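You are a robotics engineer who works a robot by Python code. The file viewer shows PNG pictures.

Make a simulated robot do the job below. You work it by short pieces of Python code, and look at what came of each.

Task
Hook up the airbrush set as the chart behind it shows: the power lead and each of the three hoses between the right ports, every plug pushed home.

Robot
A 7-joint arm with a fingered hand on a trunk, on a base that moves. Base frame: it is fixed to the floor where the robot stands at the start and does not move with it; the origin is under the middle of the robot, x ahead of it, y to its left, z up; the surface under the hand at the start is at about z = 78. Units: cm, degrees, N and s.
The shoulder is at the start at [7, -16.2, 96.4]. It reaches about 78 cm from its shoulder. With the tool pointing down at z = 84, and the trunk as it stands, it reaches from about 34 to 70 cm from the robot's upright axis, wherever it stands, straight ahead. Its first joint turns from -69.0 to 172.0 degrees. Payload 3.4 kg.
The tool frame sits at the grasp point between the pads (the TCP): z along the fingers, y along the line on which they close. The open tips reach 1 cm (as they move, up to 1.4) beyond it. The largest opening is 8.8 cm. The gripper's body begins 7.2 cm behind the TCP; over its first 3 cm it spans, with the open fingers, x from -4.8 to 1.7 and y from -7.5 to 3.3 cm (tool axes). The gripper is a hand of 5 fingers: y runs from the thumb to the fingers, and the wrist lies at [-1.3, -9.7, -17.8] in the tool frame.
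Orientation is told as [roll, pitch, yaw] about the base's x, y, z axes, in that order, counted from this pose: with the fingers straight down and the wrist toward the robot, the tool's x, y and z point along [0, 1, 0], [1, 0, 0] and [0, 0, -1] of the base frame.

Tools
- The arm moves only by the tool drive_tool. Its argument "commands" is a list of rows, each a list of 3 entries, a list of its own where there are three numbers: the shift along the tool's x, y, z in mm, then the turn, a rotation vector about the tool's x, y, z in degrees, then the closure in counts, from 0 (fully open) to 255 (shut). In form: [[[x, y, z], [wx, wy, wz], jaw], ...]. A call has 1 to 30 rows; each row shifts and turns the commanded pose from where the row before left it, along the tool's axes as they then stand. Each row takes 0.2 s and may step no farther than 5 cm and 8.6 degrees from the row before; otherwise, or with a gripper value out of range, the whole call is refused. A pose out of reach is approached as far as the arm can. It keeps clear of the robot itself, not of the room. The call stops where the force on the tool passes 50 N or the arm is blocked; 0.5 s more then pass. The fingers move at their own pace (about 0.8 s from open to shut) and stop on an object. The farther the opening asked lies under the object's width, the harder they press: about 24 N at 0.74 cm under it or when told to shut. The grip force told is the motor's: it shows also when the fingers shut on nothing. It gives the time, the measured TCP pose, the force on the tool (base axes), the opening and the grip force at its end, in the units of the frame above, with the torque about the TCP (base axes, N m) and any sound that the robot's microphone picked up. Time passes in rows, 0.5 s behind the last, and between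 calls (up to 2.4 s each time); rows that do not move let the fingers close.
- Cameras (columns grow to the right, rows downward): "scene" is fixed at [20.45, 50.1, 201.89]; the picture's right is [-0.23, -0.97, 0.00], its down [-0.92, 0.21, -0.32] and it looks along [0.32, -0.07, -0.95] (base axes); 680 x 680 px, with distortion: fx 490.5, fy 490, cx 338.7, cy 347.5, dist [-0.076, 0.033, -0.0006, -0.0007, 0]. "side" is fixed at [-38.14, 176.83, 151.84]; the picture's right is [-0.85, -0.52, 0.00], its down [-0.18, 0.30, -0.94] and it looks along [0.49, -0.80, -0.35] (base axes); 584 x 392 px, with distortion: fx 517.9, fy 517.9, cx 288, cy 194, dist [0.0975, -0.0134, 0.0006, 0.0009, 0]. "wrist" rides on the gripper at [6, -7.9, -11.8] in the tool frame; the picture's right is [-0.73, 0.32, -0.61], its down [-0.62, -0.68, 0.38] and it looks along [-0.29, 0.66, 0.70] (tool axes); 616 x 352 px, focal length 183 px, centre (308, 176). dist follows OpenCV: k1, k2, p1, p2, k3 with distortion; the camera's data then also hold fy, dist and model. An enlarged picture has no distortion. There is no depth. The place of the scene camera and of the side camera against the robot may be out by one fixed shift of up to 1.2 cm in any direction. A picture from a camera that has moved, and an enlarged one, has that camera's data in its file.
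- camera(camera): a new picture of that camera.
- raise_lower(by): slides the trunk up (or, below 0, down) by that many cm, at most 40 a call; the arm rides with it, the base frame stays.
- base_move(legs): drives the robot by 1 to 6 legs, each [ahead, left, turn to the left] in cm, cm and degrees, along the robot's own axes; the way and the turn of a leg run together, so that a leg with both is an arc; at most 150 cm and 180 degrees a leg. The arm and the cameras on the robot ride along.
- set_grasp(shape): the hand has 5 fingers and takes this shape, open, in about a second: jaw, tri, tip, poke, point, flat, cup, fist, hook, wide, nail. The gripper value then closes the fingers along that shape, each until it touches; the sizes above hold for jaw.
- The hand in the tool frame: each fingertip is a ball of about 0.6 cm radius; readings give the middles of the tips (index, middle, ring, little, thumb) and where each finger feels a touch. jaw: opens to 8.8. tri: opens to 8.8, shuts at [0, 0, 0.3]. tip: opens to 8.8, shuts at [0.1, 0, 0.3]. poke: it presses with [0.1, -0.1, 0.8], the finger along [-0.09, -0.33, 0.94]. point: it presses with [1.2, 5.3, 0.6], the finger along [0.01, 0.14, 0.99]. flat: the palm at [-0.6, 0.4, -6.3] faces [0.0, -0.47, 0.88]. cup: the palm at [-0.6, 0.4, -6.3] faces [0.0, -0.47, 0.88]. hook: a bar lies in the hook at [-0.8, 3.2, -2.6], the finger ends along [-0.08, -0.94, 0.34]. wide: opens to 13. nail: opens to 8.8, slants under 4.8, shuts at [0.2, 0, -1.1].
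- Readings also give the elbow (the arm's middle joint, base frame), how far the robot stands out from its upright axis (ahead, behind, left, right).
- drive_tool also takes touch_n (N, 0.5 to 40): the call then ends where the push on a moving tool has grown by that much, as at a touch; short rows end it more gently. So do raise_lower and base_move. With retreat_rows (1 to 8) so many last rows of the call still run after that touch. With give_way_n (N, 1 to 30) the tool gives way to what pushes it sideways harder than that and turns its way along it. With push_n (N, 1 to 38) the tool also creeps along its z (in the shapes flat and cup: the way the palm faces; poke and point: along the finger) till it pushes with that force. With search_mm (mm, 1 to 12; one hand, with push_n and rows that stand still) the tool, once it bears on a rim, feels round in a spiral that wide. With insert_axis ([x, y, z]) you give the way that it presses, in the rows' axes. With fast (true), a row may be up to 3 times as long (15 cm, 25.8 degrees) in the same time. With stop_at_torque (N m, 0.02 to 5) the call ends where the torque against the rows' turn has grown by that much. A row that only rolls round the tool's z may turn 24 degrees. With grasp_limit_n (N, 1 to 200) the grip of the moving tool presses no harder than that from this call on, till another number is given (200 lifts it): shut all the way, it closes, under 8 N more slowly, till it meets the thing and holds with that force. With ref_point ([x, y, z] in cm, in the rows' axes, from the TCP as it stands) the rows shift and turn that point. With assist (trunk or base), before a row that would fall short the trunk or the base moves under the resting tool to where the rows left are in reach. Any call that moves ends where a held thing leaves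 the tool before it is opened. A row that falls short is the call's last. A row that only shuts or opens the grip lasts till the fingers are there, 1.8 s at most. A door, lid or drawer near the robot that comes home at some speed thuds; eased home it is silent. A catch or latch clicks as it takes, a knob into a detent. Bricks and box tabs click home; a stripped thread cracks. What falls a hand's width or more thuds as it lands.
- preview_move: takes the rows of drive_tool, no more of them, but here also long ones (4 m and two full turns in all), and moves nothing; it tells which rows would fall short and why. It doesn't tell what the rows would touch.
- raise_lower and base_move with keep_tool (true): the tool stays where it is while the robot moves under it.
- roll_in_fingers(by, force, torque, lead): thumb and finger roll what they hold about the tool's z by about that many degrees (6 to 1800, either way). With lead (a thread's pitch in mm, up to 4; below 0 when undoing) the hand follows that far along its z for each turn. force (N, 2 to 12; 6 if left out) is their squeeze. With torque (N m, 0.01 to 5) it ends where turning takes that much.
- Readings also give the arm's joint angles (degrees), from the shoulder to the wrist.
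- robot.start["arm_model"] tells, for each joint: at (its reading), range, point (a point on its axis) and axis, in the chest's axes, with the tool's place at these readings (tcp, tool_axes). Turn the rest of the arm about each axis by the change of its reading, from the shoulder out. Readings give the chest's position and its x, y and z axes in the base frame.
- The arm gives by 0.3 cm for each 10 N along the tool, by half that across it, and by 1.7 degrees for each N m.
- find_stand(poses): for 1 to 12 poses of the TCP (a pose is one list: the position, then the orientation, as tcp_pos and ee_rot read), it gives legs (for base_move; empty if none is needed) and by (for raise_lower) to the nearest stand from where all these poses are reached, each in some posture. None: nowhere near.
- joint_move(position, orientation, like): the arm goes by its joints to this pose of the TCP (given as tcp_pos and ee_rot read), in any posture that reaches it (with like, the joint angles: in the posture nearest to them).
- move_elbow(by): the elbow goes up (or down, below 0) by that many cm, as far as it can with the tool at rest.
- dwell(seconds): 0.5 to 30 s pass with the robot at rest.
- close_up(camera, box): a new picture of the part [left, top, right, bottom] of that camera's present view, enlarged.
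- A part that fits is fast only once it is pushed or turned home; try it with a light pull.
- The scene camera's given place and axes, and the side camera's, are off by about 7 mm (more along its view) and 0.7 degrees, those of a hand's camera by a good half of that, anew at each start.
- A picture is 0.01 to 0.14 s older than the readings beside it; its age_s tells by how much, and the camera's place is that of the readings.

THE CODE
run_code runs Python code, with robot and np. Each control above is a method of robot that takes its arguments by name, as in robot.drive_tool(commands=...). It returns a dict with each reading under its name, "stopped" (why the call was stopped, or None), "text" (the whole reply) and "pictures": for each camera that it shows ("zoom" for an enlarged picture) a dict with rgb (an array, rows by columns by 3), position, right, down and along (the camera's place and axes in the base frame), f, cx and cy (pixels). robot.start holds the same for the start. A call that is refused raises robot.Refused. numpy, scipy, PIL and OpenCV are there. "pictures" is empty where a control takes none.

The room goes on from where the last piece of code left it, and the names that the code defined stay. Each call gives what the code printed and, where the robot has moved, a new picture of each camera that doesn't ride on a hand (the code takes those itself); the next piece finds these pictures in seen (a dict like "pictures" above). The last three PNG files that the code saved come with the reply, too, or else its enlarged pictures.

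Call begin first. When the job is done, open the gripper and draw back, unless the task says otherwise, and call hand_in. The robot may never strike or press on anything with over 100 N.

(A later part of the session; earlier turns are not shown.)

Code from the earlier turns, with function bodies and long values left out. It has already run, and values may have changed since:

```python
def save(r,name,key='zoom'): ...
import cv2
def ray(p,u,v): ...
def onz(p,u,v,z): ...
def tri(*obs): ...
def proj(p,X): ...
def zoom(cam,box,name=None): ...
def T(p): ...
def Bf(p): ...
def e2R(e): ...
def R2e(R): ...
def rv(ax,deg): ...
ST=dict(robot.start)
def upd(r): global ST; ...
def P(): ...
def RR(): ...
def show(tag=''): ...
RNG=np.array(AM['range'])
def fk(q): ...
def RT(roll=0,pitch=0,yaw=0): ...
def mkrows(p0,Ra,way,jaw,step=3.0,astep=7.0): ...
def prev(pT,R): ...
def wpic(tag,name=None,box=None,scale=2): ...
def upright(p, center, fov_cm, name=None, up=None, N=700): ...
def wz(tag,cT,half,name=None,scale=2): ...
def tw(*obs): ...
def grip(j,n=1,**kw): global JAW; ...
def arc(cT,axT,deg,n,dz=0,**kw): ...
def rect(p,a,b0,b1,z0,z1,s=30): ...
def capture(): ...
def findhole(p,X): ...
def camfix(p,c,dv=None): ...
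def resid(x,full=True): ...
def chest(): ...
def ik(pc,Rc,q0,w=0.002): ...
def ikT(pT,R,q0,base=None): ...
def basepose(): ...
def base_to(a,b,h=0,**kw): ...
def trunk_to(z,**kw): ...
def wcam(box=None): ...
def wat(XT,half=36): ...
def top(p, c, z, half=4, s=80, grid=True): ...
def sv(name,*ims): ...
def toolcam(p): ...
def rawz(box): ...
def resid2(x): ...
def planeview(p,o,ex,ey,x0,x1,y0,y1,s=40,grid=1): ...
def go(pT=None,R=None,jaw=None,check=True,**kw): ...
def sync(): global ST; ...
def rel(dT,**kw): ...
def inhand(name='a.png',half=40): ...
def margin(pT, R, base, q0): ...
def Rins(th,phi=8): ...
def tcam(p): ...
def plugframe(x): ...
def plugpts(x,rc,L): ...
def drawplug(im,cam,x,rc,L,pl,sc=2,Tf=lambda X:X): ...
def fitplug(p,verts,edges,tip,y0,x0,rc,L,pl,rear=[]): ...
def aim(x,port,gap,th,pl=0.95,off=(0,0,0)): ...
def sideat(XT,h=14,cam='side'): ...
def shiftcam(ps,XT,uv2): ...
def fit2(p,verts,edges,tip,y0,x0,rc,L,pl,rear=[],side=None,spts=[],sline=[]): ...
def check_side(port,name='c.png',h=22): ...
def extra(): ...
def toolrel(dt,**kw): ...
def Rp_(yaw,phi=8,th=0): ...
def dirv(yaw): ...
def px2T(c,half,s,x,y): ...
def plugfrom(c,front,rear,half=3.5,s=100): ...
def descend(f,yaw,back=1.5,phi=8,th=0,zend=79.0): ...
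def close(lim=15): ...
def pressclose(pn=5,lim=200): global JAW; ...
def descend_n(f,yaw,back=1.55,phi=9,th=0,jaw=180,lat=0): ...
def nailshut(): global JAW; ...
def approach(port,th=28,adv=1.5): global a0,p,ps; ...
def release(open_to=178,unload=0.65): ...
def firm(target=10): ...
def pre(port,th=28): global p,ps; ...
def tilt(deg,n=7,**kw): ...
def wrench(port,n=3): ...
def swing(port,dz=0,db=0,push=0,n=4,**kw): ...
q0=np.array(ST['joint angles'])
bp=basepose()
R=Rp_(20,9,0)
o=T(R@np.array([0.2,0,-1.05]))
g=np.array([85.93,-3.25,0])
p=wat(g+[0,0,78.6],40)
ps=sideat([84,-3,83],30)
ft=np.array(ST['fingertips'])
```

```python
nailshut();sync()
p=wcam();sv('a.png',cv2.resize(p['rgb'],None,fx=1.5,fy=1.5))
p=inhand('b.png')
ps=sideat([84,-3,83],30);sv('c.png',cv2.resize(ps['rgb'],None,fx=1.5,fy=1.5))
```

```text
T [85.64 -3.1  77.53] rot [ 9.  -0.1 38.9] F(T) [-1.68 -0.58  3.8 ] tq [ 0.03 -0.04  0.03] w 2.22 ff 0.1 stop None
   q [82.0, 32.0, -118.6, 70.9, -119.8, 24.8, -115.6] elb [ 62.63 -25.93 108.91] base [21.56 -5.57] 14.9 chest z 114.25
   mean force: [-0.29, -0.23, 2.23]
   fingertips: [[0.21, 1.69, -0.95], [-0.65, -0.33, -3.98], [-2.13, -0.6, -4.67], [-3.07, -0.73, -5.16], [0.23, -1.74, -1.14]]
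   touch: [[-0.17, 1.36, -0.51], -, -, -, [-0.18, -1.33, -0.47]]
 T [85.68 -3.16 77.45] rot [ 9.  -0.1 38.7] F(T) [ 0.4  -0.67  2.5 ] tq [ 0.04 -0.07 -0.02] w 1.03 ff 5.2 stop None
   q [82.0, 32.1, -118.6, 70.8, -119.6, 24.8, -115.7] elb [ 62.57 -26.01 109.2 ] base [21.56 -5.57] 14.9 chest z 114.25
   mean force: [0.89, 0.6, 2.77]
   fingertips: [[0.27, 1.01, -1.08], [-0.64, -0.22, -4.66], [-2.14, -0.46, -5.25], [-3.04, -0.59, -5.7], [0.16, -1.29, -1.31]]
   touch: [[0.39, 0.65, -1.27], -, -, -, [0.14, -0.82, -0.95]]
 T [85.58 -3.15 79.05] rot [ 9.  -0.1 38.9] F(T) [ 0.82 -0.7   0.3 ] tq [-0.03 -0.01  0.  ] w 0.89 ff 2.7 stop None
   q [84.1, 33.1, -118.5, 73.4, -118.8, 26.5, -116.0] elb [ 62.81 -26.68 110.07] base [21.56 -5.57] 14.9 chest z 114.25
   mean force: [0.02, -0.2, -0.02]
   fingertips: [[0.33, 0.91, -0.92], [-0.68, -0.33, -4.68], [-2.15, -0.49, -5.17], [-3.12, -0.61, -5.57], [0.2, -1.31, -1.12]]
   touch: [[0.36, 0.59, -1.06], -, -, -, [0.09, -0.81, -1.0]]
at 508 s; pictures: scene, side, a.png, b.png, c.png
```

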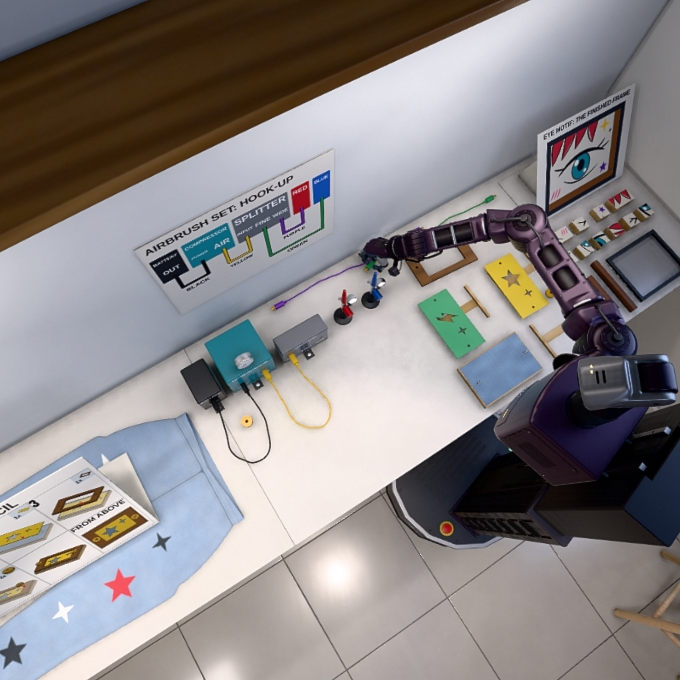

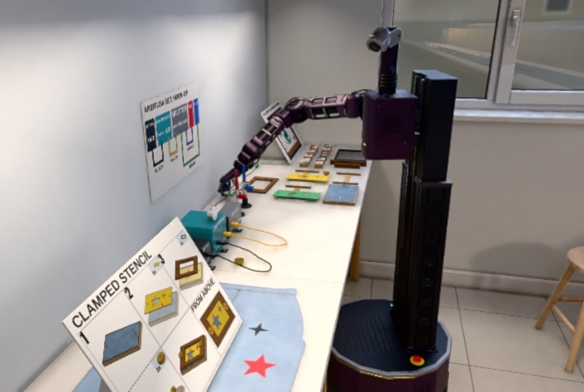

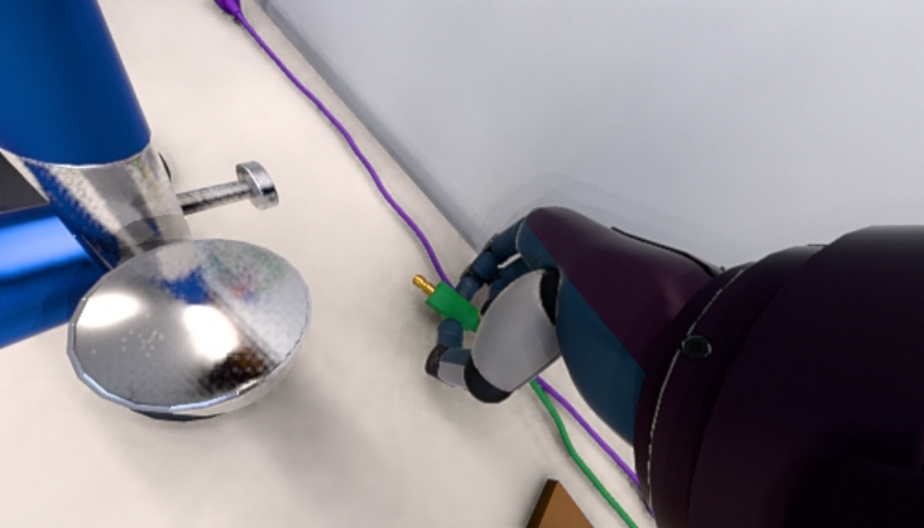

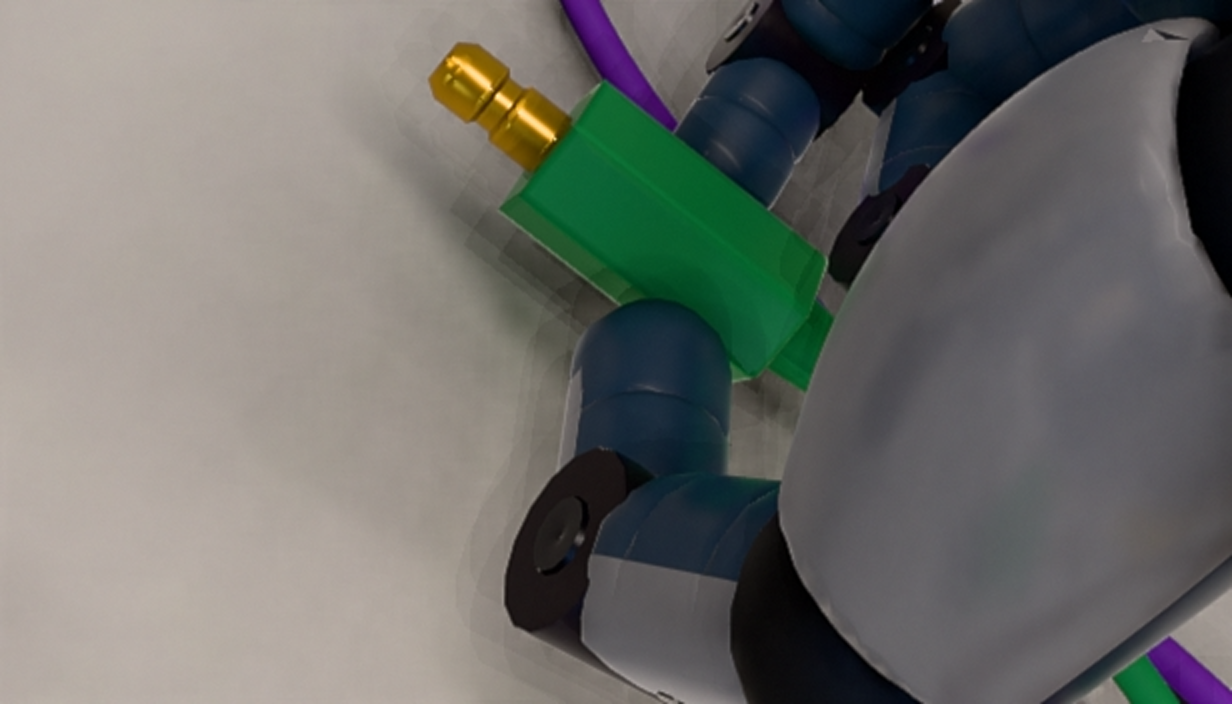

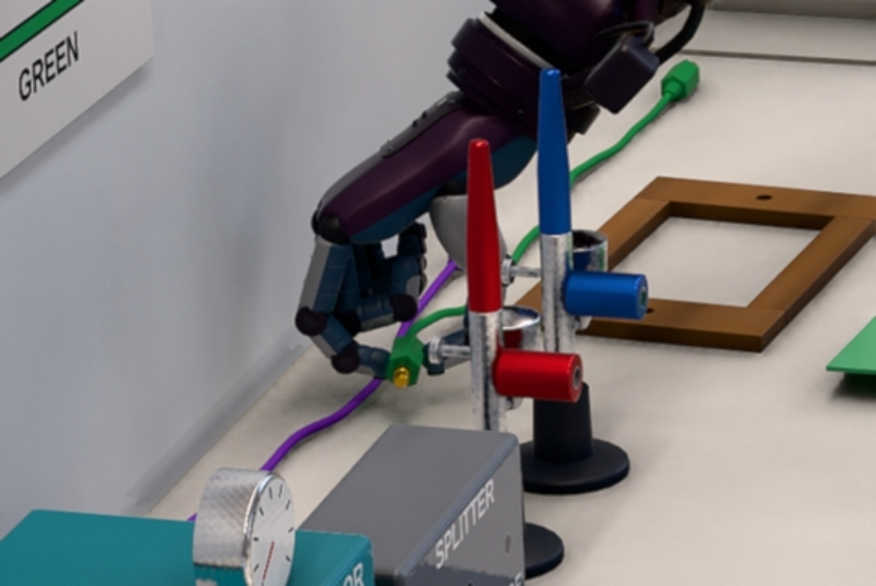

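```python
firm(10)
sync();go([85.6,-5,84],step=1,touch_n=4)
go([85.6,-9,93],step=1.5,touch_n=4);extra()
p=inhand('b.png')
ps=sideat([84,-15,86],50);sv('c.png',cv2.resize(ps['rgb'],None,fx=1.5,fy=1.5))
```

```text
T [85.58 -3.17 79.06] rot [ 9.  -0.1 38.9] F(T) [-0.66  0.54  0.4 ] tq [-0.01  0.03  0.01] w 0.89 ff 3.5 stop None
   q [84.1, 33.1, -118.5, 73.3, -118.7, 26.5, -116.0] elb [ 62.81 -26.68 110.07] base [21.56 -5.57] 14.9 chest z 114.25
   mean force: [-0.12, 0.12, -0.22]
   fingertips: [[0.33, 0.91, -0.92], [-0.68, -0.33, -4.68], [-2.15, -0.49, -5.17], [-3.12, -0.61, -5.57], [0.2, -1.31, -1.12]]
   touch: [[0.38, 0.61, -1.03], -, -, -, [0.07, -0.76, -0.99]]
 T [85.58 -3.17 79.05] rot [ 9.  -0.1 38.9] F(T) [ 1.2  -0.52 -0.9 ] tq [ 0.01 -0.    0.02] w 0.85 ff 5.2 stop None
   q [84.1, 33.1, -118.5, 73.3, -118.7, 26.5, -116.0] elb [ 62.81 -26.68 110.07] base [21.56 -5.57] 14.9 chest z 114.25
   mean force: [-0.04, 0.11, -0.28]
   fingertips: [[0.27, 0.92, -0.94], [-0.66, -0.19, -4.68], [-2.06, -0.37, -5.3], [-3.08, -0.49, -5.79], [0.2, -1.31, -1.12]]
   touch: [[0.35, 0.51, -1.13], -, -, -, [0.22, -0.81, -1.0]]
 T [85.59 -3.16 79.05] rot [ 9.  -0.1 38.9] F(T) [-0.32 -0.31 -0.5 ] tq [-0.   -0.03  0.  ] w 0.86 ff 6.4 stop None
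   q [84.1, 33.1, -118.5, 73.3, -118.7, 26.5, -116.0] elb [ 62.81 -26.68 110.07] base [21.56 -5.57] 14.9 chest z 114.25
   mean force: [0.23, 0.08, -0.04]
   fingertips: [[0.3, 0.9, -1.13], [-0.8, -0.17, -4.83], [-2.1, -0.26, -5.42], [-3.08, -0.52, -5.91], [0.2, -1.31, -1.12]]
   touch: [[0.23, 0.43, -1.1], -, -, -, [0.15, -0.78, -1.07]]
 T [85.59 -3.16 79.05] rot [ 9.  -0.1 38.9] F(T) [-0.   -0.32 -0.5 ] tq [-0.01  0.01  0.02] w 0.84 ff 7.9 stop None
   q [84.1, 33.1, -118.5, 73.3, -118.7, 26.5, -116.0] elb [ 62.81 -26.68 110.07] base [21.56 -5.57] 14.9 chest z 114.25
   mean force: [0.07, 0.11, -0.37]
   fingertips: [[0.3, 0.9, -1.13], [-0.8, -0.17, -4.83], [-2.1, -0.26, -5.42], [-3.08, -0.52, -5.91], [0.2, -1.31, -1.12]]
   touch: [[0.31, 0.5, -1.03], -, -, -, [0.14, -0.79, -1.12]]
 T [85.58 -3.17 79.05] rot [ 9.  -0.1 38.9] F(T) [-0.06  0.13 -0.8 ] tq [-0.03 -0.01 -0.01] w 0.77 ff 10.3 stop None
   q [84.1, 33.1, -118.5, 73.3, -118.7, 26.5, -116.0] elb [ 62.81 -26.68 110.07] base [21.56 -5.57] 14.9 chest z 114.25
   mean force: [-0.09, -0.2, -0.3]
   fingertips: [[0.38, 0.82, -1.1], [-0.8, -0.17, -4.83], [-2.1, -0.26, -5.42], [-3.08, -0.52, -5.91], [0.21, -1.14, -1.23]]
   touch: [[0.4, 0.51, -1.16], -, -, -, [0.29, -0.75, -1.02]]
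 T [85.46 -4.99 84.03] rot [ 9.  -0.1 38.9] F(T) [-0.48 -0.15 -0.7 ] tq [-0.01 -0.01 -0.01] w 0.77 ff 9.7 stop None
   q [90.9, 38.6, -118.6, 80.8, -113.8, 30.4, -120.1] elb [ 61.97 -29.41 113.19] base [21.56 -5.57] 14.9 chest z 114.25
 T [85.83 -8.96 92.94] rot [ 9.  -0.1 38.9] F(T) [-0.48 -0.15 -0.1 ] tq [-0.02  0.01  0.01] w 0.7 ff 10.0 stop None
   q [102.0, 46.7, -117.9, 86.8, -100.4, 37.2, -133.2] elb [ 60.25 -33.52 118.26] base [21.56 -5.57] 14.9 chest z 114.58
   fingertips: [[0.33, 0.92, -1.03], [-0.8, -0.17, -4.83], [-2.1, -0.26, -5.42], [-3.08, -0.52, -5.91], [0.38, -1.28, -1.17]]
   touch: [[0.47, 0.62, -1.08], -, -, -, [0.12, -0.83, -1.07]]
at 519 s; pictures: scene, side, b.png, c.png
```

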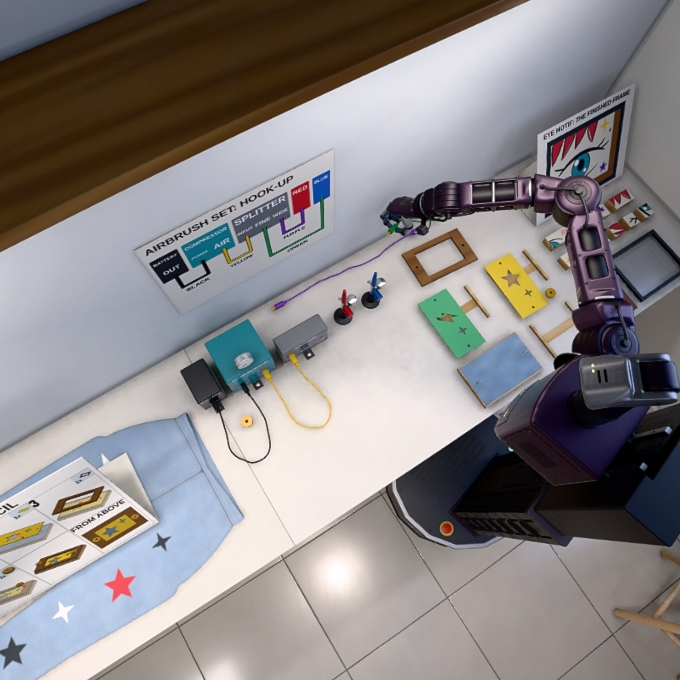

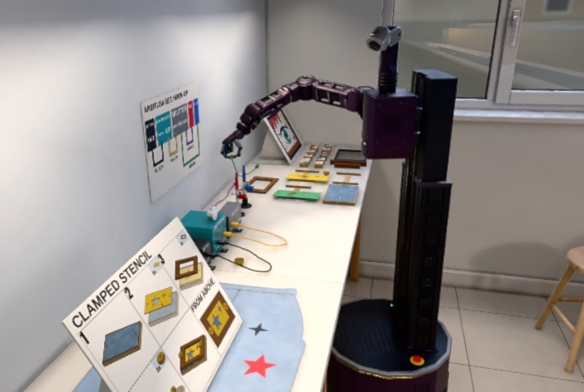

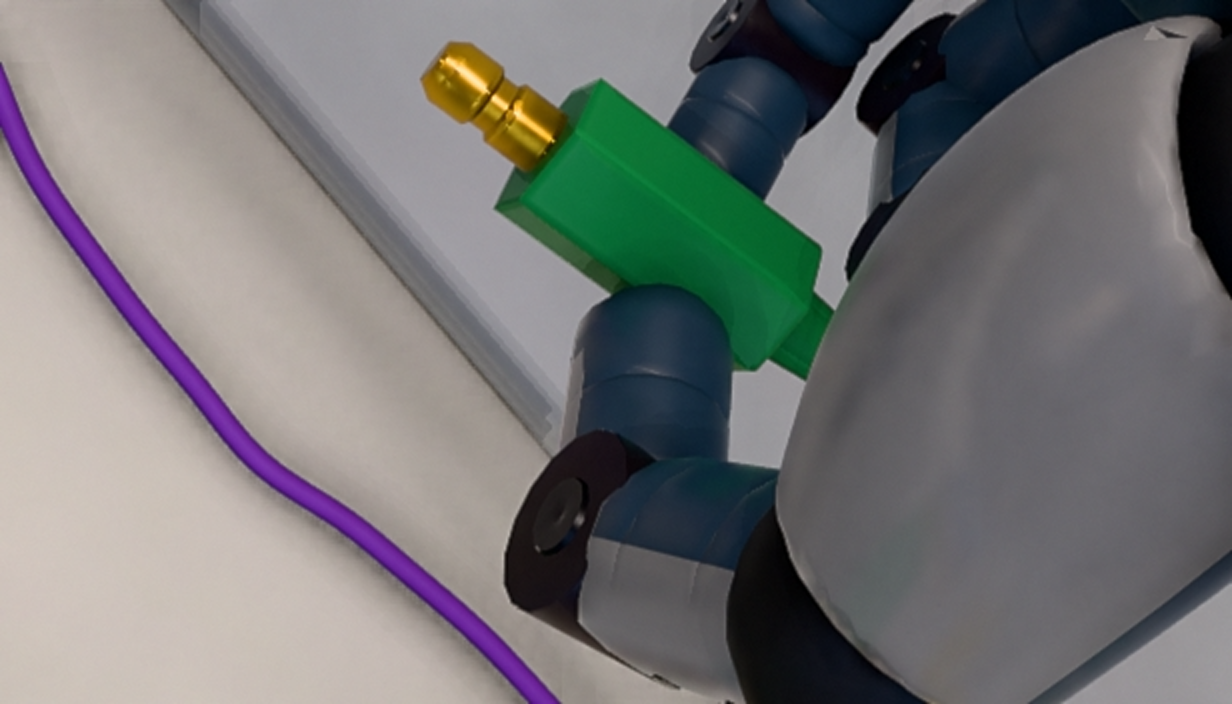

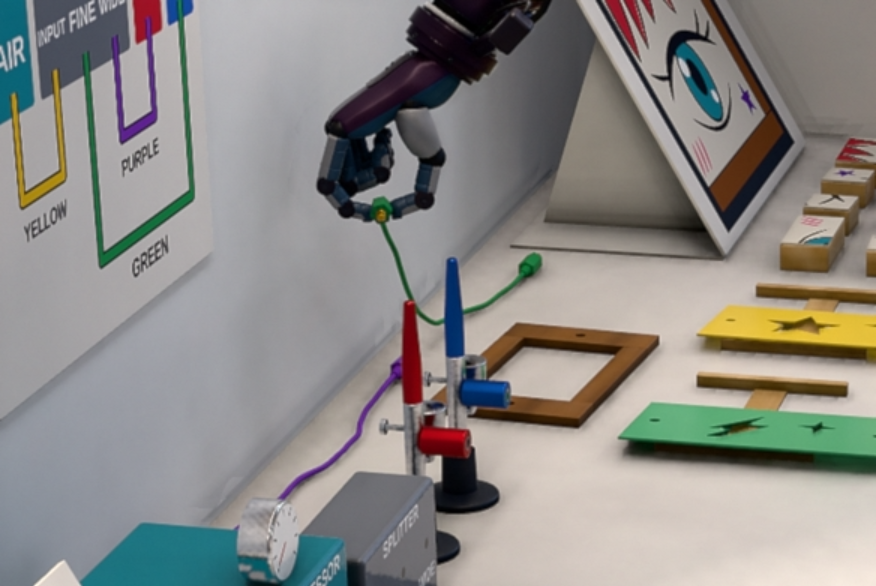

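```python
upd(robot.raise_lower(by=10,touch_n=5));show()
rel([-1,-5,0],step=1,touch_n=4)
upd(robot.raise_lower(by=12,touch_n=5));show();extra()
ps=sideat([84,-20,98],75);sv('c.png',cv2.resize(ps['rgb'],None,fx=1.5,fy=1.5))
p=wcam();sv('a.png',cv2.resize(p['rgb'],None,fx=1.5,fy=1.5))
```

```text
T [ 85.84  -8.88 102.74] rot [ 9.  -0.1 38.9] F(T) [ 0.32  0.31 -0.2 ] tq [ 0.02 -0.02  0.01] w 0.7 ff 10.3 stop None
   q [103.0, 46.6, -118.5, 86.8, -99.5, 37.2, -133.5] elb [ 59.71 -33.39 128.05] base [21.56 -5.57] 14.9 chest z 123.99
 T [ 84.61 -14.05 102.8 ] rot [ 9.  -0.1 38.9] F(T) [-0.57  0.2  -0.3 ] tq [-0.01 -0.01 -0.03] w 0.67 ff 9.5 stop None
   q [104.0, 55.0, -118.6, 90.6, -97.8, 37.2, -140.0] elb [ 57.74 -37.74 127.4 ] base [21.56 -5.57] 14.9 chest z 123.99
 T [ 84.7  -13.98 114.81] rot [ 9.  -0.1 38.9] F(T) [ 0.    0.32 -0.3 ] tq [-0.01  0.   -0.02] w 0.7 ff 10.0 stop None
   q [104.4, 54.7, -119.7, 90.6, -97.8, 36.5, -139.7] elb [ 58.11 -37.06 139.92] base [21.56 -5.57] 14.9 chest z 136.21
   fingertips: [[0.29, 0.78, -1.05], [-0.8, -0.17, -4.83], [-2.1, -0.26, -5.42], [-3.08, -0.52, -5.91], [0.18, -1.22, -1.19]]
   touch: [[0.23, 0.53, -1.06], -, -, -, [0.26, -0.73, -1.11]]
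at 536 s; pictures: scene, side, c.png, a.png
```

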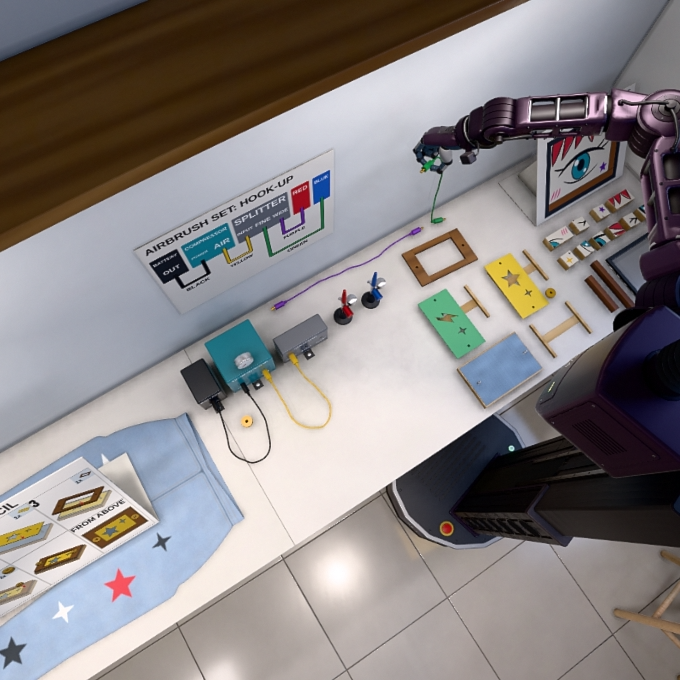

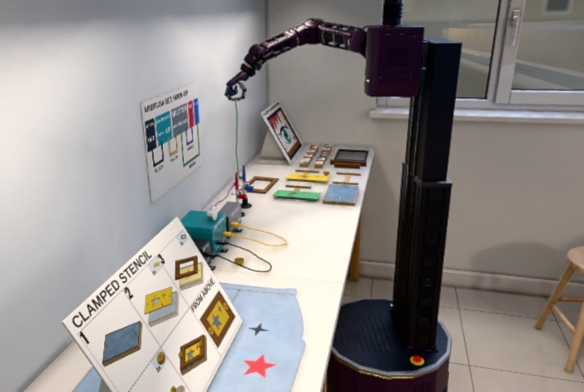

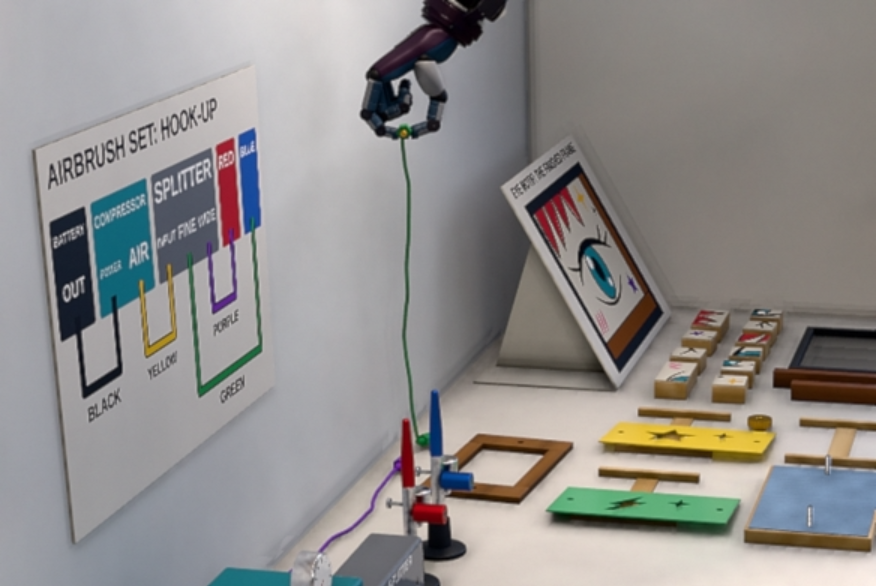

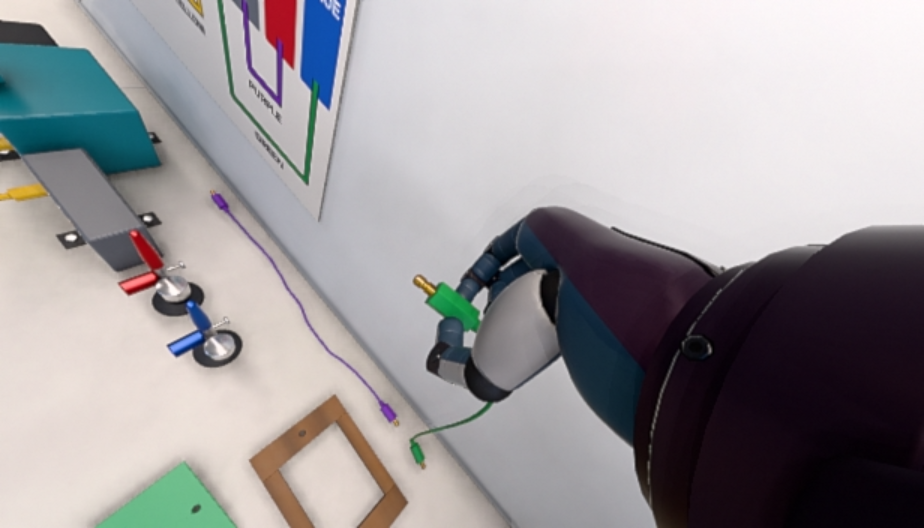

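```python
upd(robot.raise_lower(by=8,touch_n=5));show()
rel([-1,0,5],step=0.8,touch_n=4);extra()
ps=sideat([84,-20,102],85);sv('c.png',cv2.resize(ps['rgb'],None,fx=1.5,fy=1.5))
p=wcam();sv('a.png',cv2.resize(p['rgb'],None,fx=1.5,fy=1.5))
q=np.array(ST['joint angles'])
for pT,R,b in [([70,-10,127],Rp_(20,9,0),(8,-5,15,144)),([60,0,127],Rp_(0,9,0),(8,0,15,144)),([56,8,127],Rp_(-30,9,10),(4,8,20,144)),([54,12,127],Rp_(-60,9,20),(4,12,26,144)),([54,12,127],Rp_(-90,9,28),(4,20,26,144)),([54,12,110],Rp_(-90,9,28),(4,20,26,134)),([65,24,83],Rp_(-90,9,28),(8,28,26,119))]:
    q,e,m=margin(np.array(pT,float),R,b,q);print(pT,np.round(q),e,m)
```

```text
T [ 84.92 -14.08 122.95] rot [ 9.  -0.1 38.9] F(T) [-0.16  0.16  0.8 ] tq [ 0.03 -0.02  0.03] w 0.7 ff 9.9 stop None
   q [104.6, 54.6, -119.7, 90.4, -97.4, 36.6, -140.0] elb [ 57.67 -37.31 147.82] base [21.56 -5.57] 14.9 chest z 144.18
 T [ 83.91 -13.8  127.82] rot [ 9.  -0.1 38.9] F(T) [-0.82 -0.24 -0.5 ] tq [ 0.03 -0.01  0.03] w 0.71 ff 10.2 stop None
   q [110.3, 56.5, -117.3, 93.6, -94.4, 43.6, -141.0] elb [ 56.72 -38.3  149.63] base [21.56 -5.57] 14.9 chest z 144.18
   fingertips: [[0.29, 0.78, -1.05], [-0.8, -0.17, -4.83], [-2.1, -0.26, -5.42], [-3.08, -0.52, -5.91], [0.18, -1.22, -1.19]]
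   touch: [[0.25, 0.54, -1.05], -, -, -, [0.27, -0.84, -1.08]]
[70, -10, 127] [  97.   55. -100.   93. -103.   51. -137.] 0.0 30.1
[60, 0, 127] [ 114.   48. -119.  122. -122.   65.  -78.] 0.0 15.8
[56, 8, 127] [ 125.   42. -132.  117. -103.   70.  -53.] 0.01 10.6
[54, 12, 127] [ 131.   47. -139.  119.  -89.   74.  -27.] 0.01 7.0
[54, 12, 127] [ 139.   64. -145.  122.  -87.   80.  -11.] 0.01 1.4
[54, 12, 110] [ 120.   67. -136.  121.  -99.   76.   -7.] 0.01 4.8
[65, 24, 83] [  86.   53. -118.   93. -105.   66.  -12.] 0.0 15.5
at 545 s; pictures: scene, side, c.png, a.png
```

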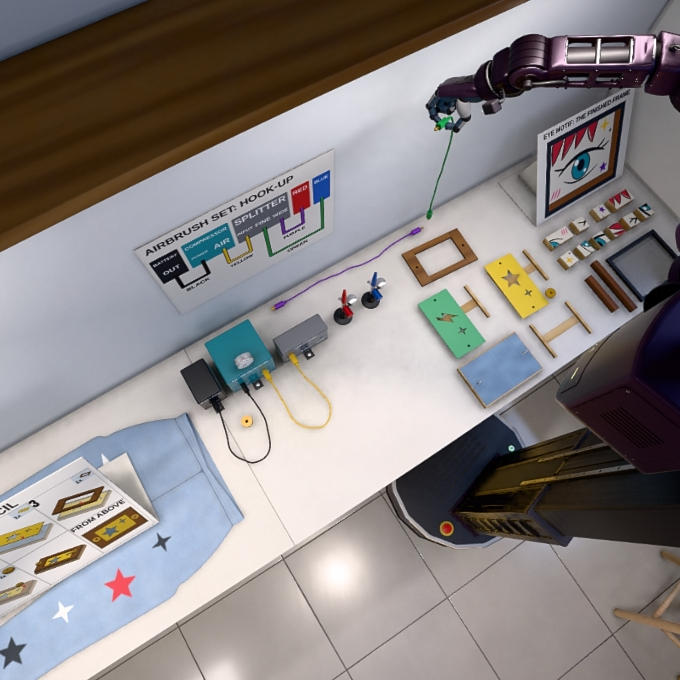

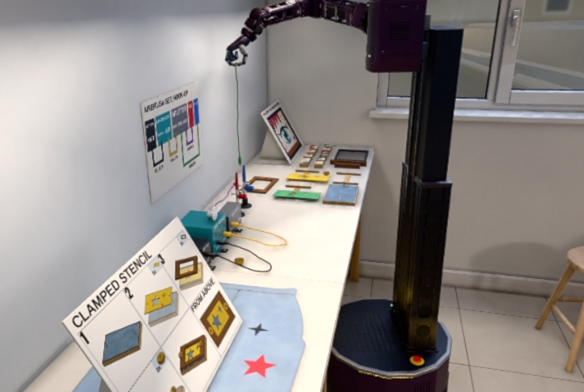

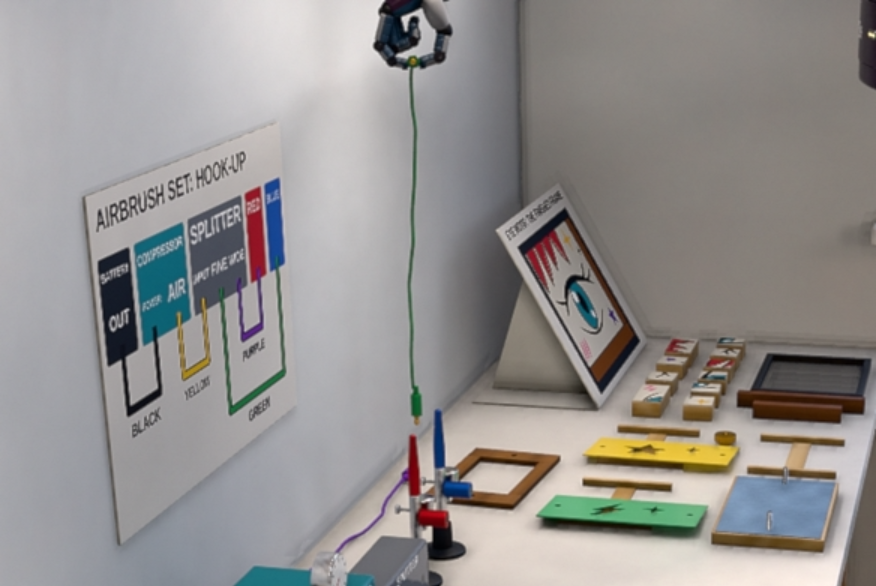

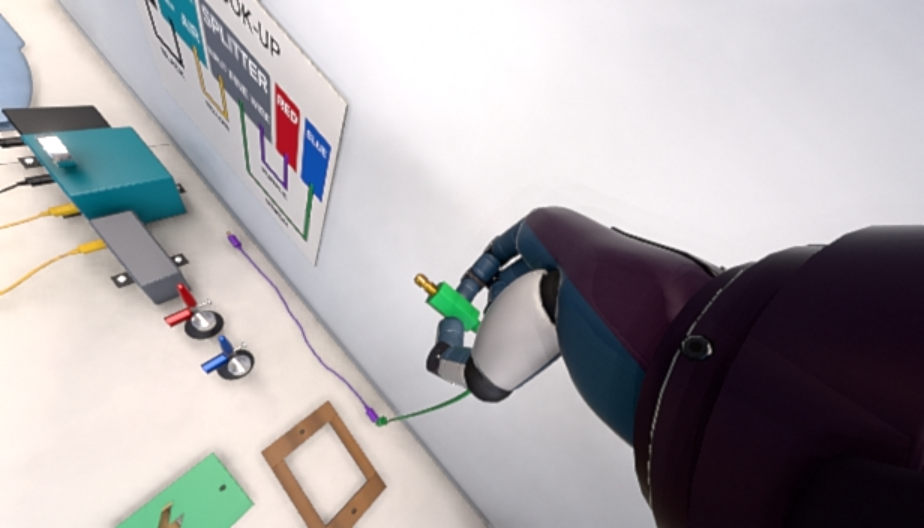

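```python
x,res=tri((ps,415/1.5,428/1.5),(seen['scene'],429,218));print(T(x),res,T(P()))
q=np.array(ST['joint angles'])
for pT,R,b in [([66,-14,127.8],Rp_(20,9,0),(4,-5.6,15,144)),([58,-10,127],Rp_(0,9,0),(4,-5.6,15,144)),([54,8,127],Rp_(0,9,0),(0,12,15,144)),([46,9,126],Rp_(-35,9,10),(0,12,15,144)),([46,9,122],Rp_(-35,9,10),(0,12,15,144)),([49,15,113],Rp_(-35,9,10),(0,12,15,144)),([49,23,104],Rp_(-45,9,15),(0,12,15,140)),([54,28,96],Rp_(-70,9,20),(0,12,15,130)),([62,25,86],Rp_(-90,9,28),(0,12,15,122))]:
    q,e,m=margin(np.array(pT,float),R,b,q);print(pT,np.round(q),e,m)
```

```text
[ 88.69 -22.73  84.09] [0.27, 0.27] [ 83.91 -13.8  127.82]
[66, -14, 127.8] [  98.   59.  -99.   93.  -99.   51. -144.] 0.0 28.5
[58, -10, 127] [ 110.   56. -115.  119. -122.   64.  -89.] 0.0 16.9
[54, 8, 127] [ 110.   56. -115.  119. -122.   64.  -89.] 0.0 16.8
[46, 9, 126] [ 128.   38. -135.  130. -105.   71.  -38.] 0.01 10.3
[46, 9, 122] [ 120.   38. -135.  129. -113.   71.  -33.] 0.01 10.1
[49, 15, 113] [ 101.   26. -131.  111. -120.   69.  -30.] 0.01 12.2
[49, 23, 104] [  91.   11. -128.   91. -111.   67.  -25.] 0.0 14.1
[54, 28, 96] [  90.   -0. -126.   64.  -89.   69.  -25.] 0.01 12.0
[62, 25, 86] [  79.   -3. -116.   28.  -85.   70.  -36.] 0.01 10.9
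at 545 s; pictures: none, as the robot has not moved
```

```python
base_to(2,-5.6,15);extra()
go([56,-8,128.5],Rp_(0,9,0),step=1,astep=3,touch_n=5)
base_to(0,13,15);extra()
go([49.5,13,127],Rp_(-35,9,10),step=1,astep=3,touch_n=5)
upd(robot.dwell(seconds=3));extra()
ps=sideat([48,8,100],95);sv('c.png',cv2.resize(ps['rgb'],None,fx=1.5,fy=1.5))
p=inhand('b.png')
```

```text
base T [ 64.24 -14.12 127.98] rot [ 8.9 -0.1 38.8] F(T) [0.66 0.09 0.1 ] tq [-0.01  0.    0.01] w 0.71 ff 9.2 stop None
   q [110.3, 56.6, -117.3, 93.7, -94.4, 43.7, -141.1] elb [ 37.02 -38.21 149.52] base [ 1.98 -5.26] 14.7 chest z 144.17
   fingertips: [[0.29, 0.78, -1.05], [-0.8, -0.17, -4.83], [-2.1, -0.26, -5.42], [-3.08, -0.52, -5.91], [0.18, -1.22, -1.19]]
   touch: [[0.36, 0.48, -1.12], -, -, -, [0.21, -0.77, -0.99]]
 T [ 56.06  -7.89 128.49] rot [ 9.3  0.  19.2] F(T) [ 0.7   0.18 -1.5 ] tq [ 0.01 -0.   -0.01] w 0.76 ff 10.1 stop None
   q [114.2, 51.5, -117.4, 119.3, -119.3, 64.1, -85.5] elb [ 38.09 -36.16 151.38] base [ 1.98 -5.26] 14.8 chest z 144.15
base T [ 54.05  10.68 128.48] rot [ 9.   0.  19.1] F(T) [ 0.08 -1.61  0.4 ] tq [-0.01 -0.01 -0.01] w 0.76 ff 10.0 stop None
   q [114.2, 51.2, -117.4, 119.1, -119.2, 64.2, -85.5] elb [ 36.04 -17.74 151.81] base [ 0.29 13.01] 14.9 chest z 144.03
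   fingertips: [[0.29, 0.78, -1.05], [-0.8, -0.17, -4.83], [-2.1, -0.26, -5.42], [-3.08, -0.52, -5.91], [0.18, -1.22, -1.19]]
   touch: [[0.27, 0.59, -1.04], -, -, -, [0.19, -0.78, -1.1]]
 T [ 49.48  12.78 126.85] rot [  9.3   9.9 -16.1] F(T) [ 0.38 -0.13 -1.  ] tq [-0.   -0.03  0.02] w 0.77 ff 10.0 stop None
   q [122.6, 34.3, -127.7, 119.9, -102.2, 73.5, -43.0] elb [ 37.66  -9.8  156.85] base [ 0.29 13.01] 14.9 chest z 144.07
   mean force: [0.1, -0.11, -0.28]
   fingertips: [[0.35, 0.78, -1.13], [-0.8, -0.17, -4.83], [-2.1, -0.26, -5.42], [-3.08, -0.52, -5.91], [0.18, -1.22, -1.19]]
   touch: [[0.4, 0.54, -1.08], -, -, -, [0.19, -0.79, -1.1]]
at 564 s; pictures: scene, side, c.png, b.png
```

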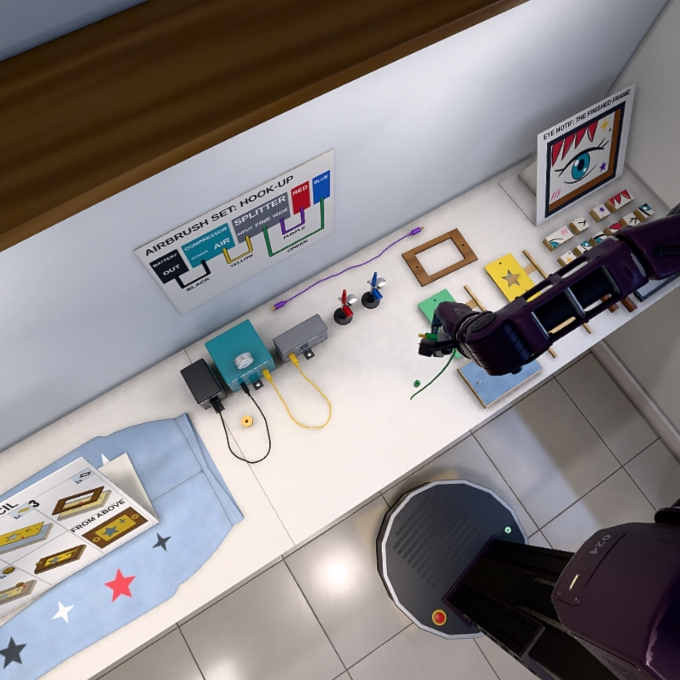

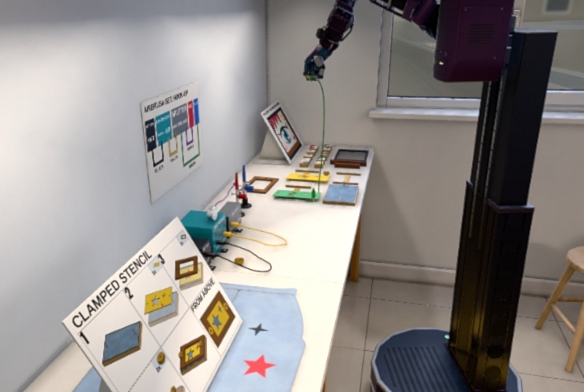

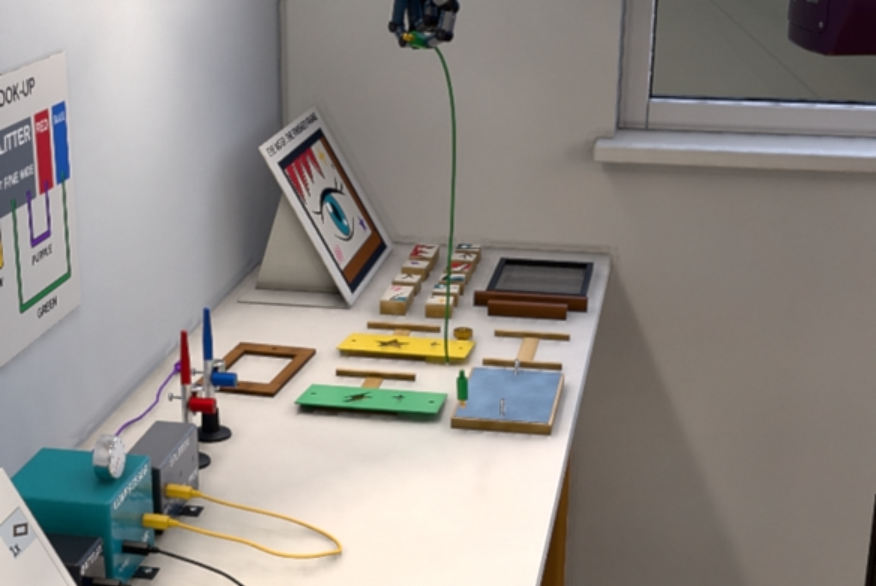

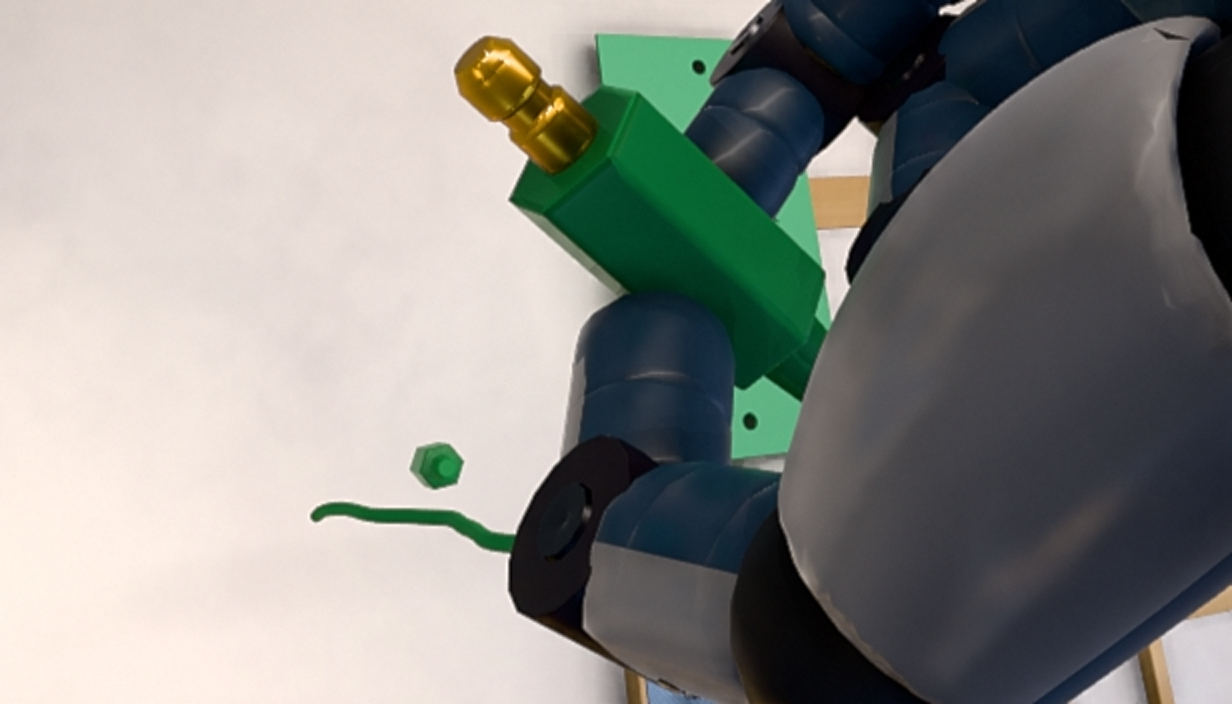

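```python
upd(robot.dwell(seconds=10));extra()
ims=[]
for i in range(3):
    ps=sideat([44,8,88],25);ims.append(ps['rgb']);upd(robot.dwell(seconds=0.5))
sv('c.png',*ims)
p=inhand('b.png')
```

```text
mean force: [-0.01, -0.05, -0.26]
   fingertips: [[0.35, 0.78, -1.13], [-0.8, -0.17, -4.83], [-2.1, -0.26, -5.42], [-3.08, -0.52, -5.91], [0.3, -1.2, -1.13]]
   touch: [[0.43, 0.54, -1.14], -, -, -, [0.27, -0.83, -1.09]]
at 580 s; pictures: scene, side, c.png, b.png
```

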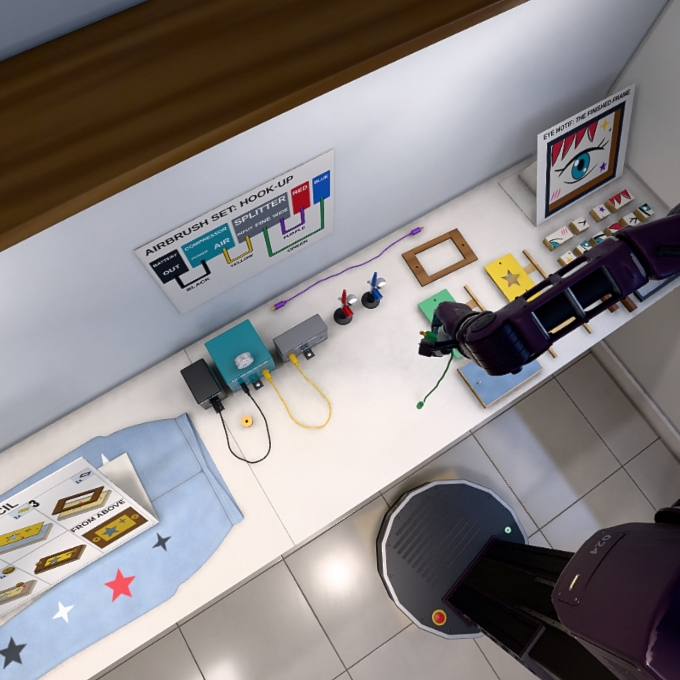

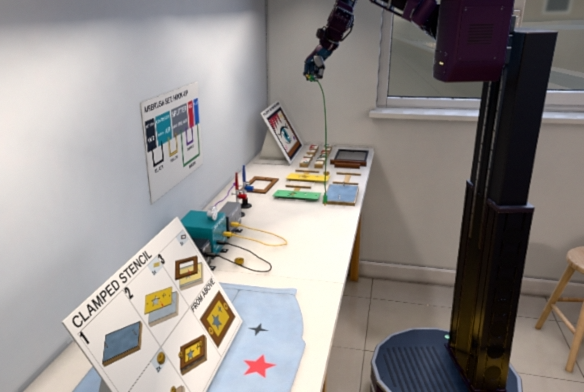

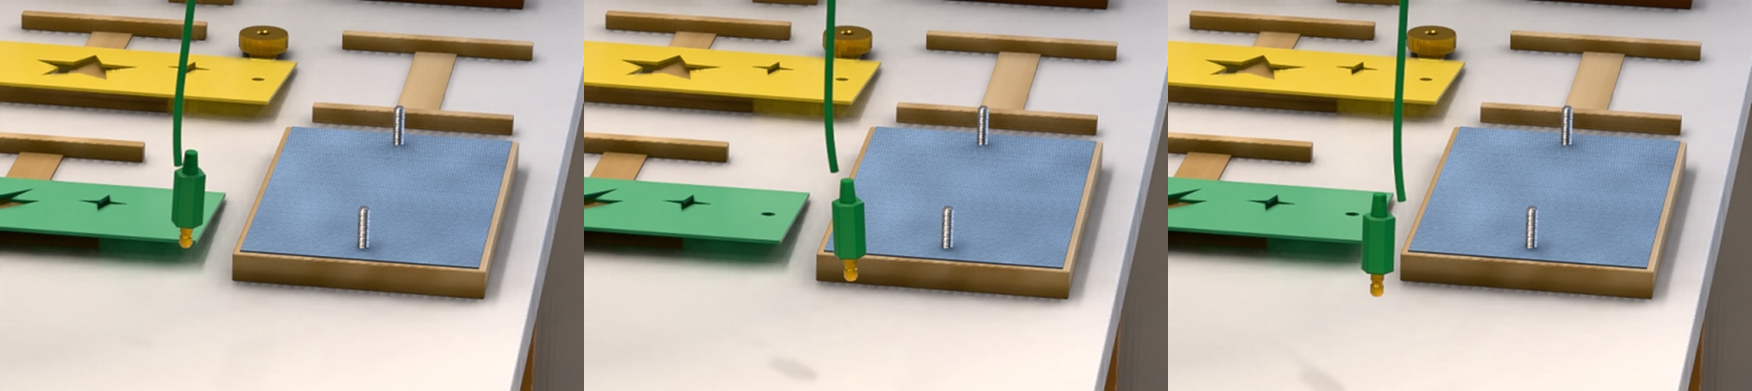

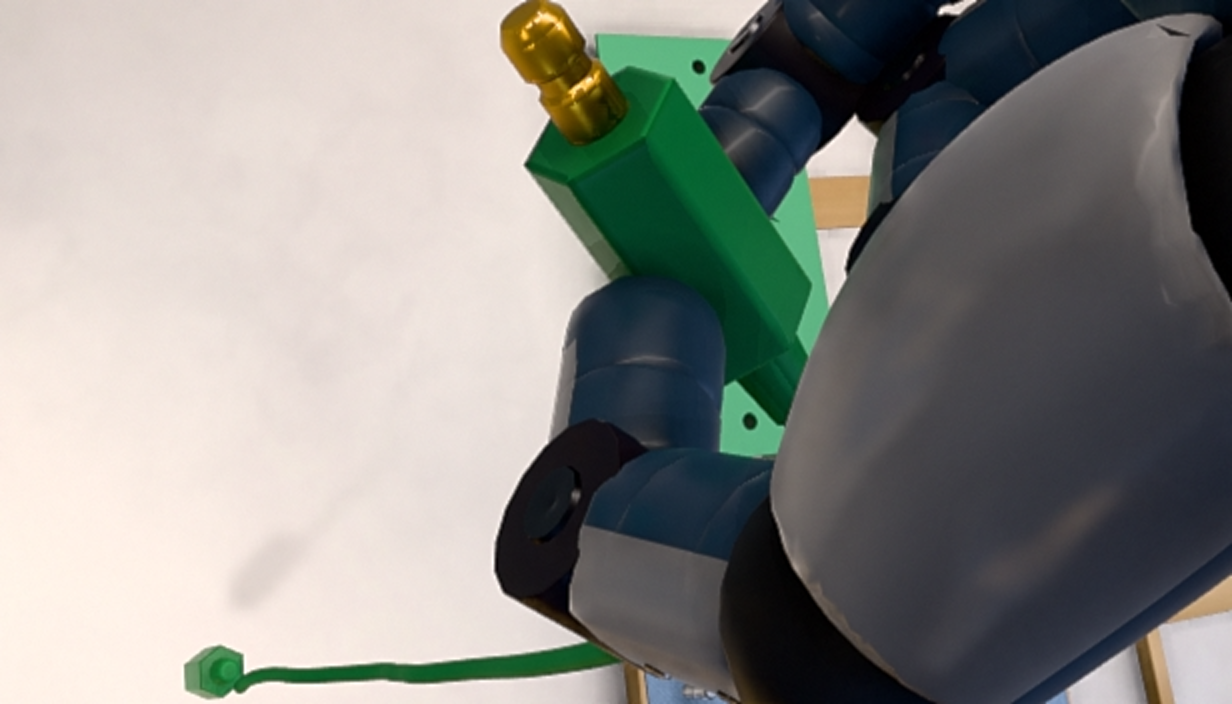

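```python
upd(robot.raise_lower(by=-5.5));show()
rel([1,1.5,-2],step=0.5,touch_n=5)
rel([1.5,3,-3],step=0.8,touch_n=5);extra()
p=inhand('b.png')
zoom('scene',[330,320,490,480],'a.png');
```

```text
T [ 49.63  12.83 121.5 ] rot [  9.3   9.8 -16. ] F(T) [-0.73  0.04 -0.3 ] tq [-0.   -0.04  0.01] w 0.76 ff 9.9 stop None
   q [123.0, 34.0, -128.1, 119.8, -101.9, 73.1, -43.1] elb [ 37.6   -9.9  151.58] base [ 0.29 13.01] 14.9 chest z 138.55
 T [ 50.64  14.25 119.5 ] rot [  9.3   9.8 -15.8] F(T) [-0.82  0.39 -1.1 ] tq [ 0.   -0.02 -0.01] w 0.76 ff 9.9 stop None
   q [119.0, 31.0, -128.2, 115.9, -103.9, 71.8, -42.2] elb [ 38.62  -8.13 150.74] base [ 0.29 13.01] 14.9 chest z 138.56
 T [ 52.11  17.12 116.38] rot [  9.3   9.9 -15.8] F(T) [-0.54 -0.34 -0.7 ] tq [ 0.03 -0.01  0.01] w 0.76 ff 9.8 stop None
   q [112.8, 25.1, -127.7, 108.4, -105.8, 70.0, -41.1] elb [ 40.28  -5.05 148.46] base [ 0.29 13.01] 14.9 chest z 138.56
   fingertips: [[0.38, 0.94, -0.99], [-0.8, -0.17, -4.83], [-2.1, -0.26, -5.42], [-3.08, -0.52, -5.91], [0.31, -1.2, -1.2]]
   touch: [[0.35, 0.49, -1.14], -, -, -, [0.32, -0.78, -1.07]]
at 588 s; pictures: scene, side, b.png, a.png
```

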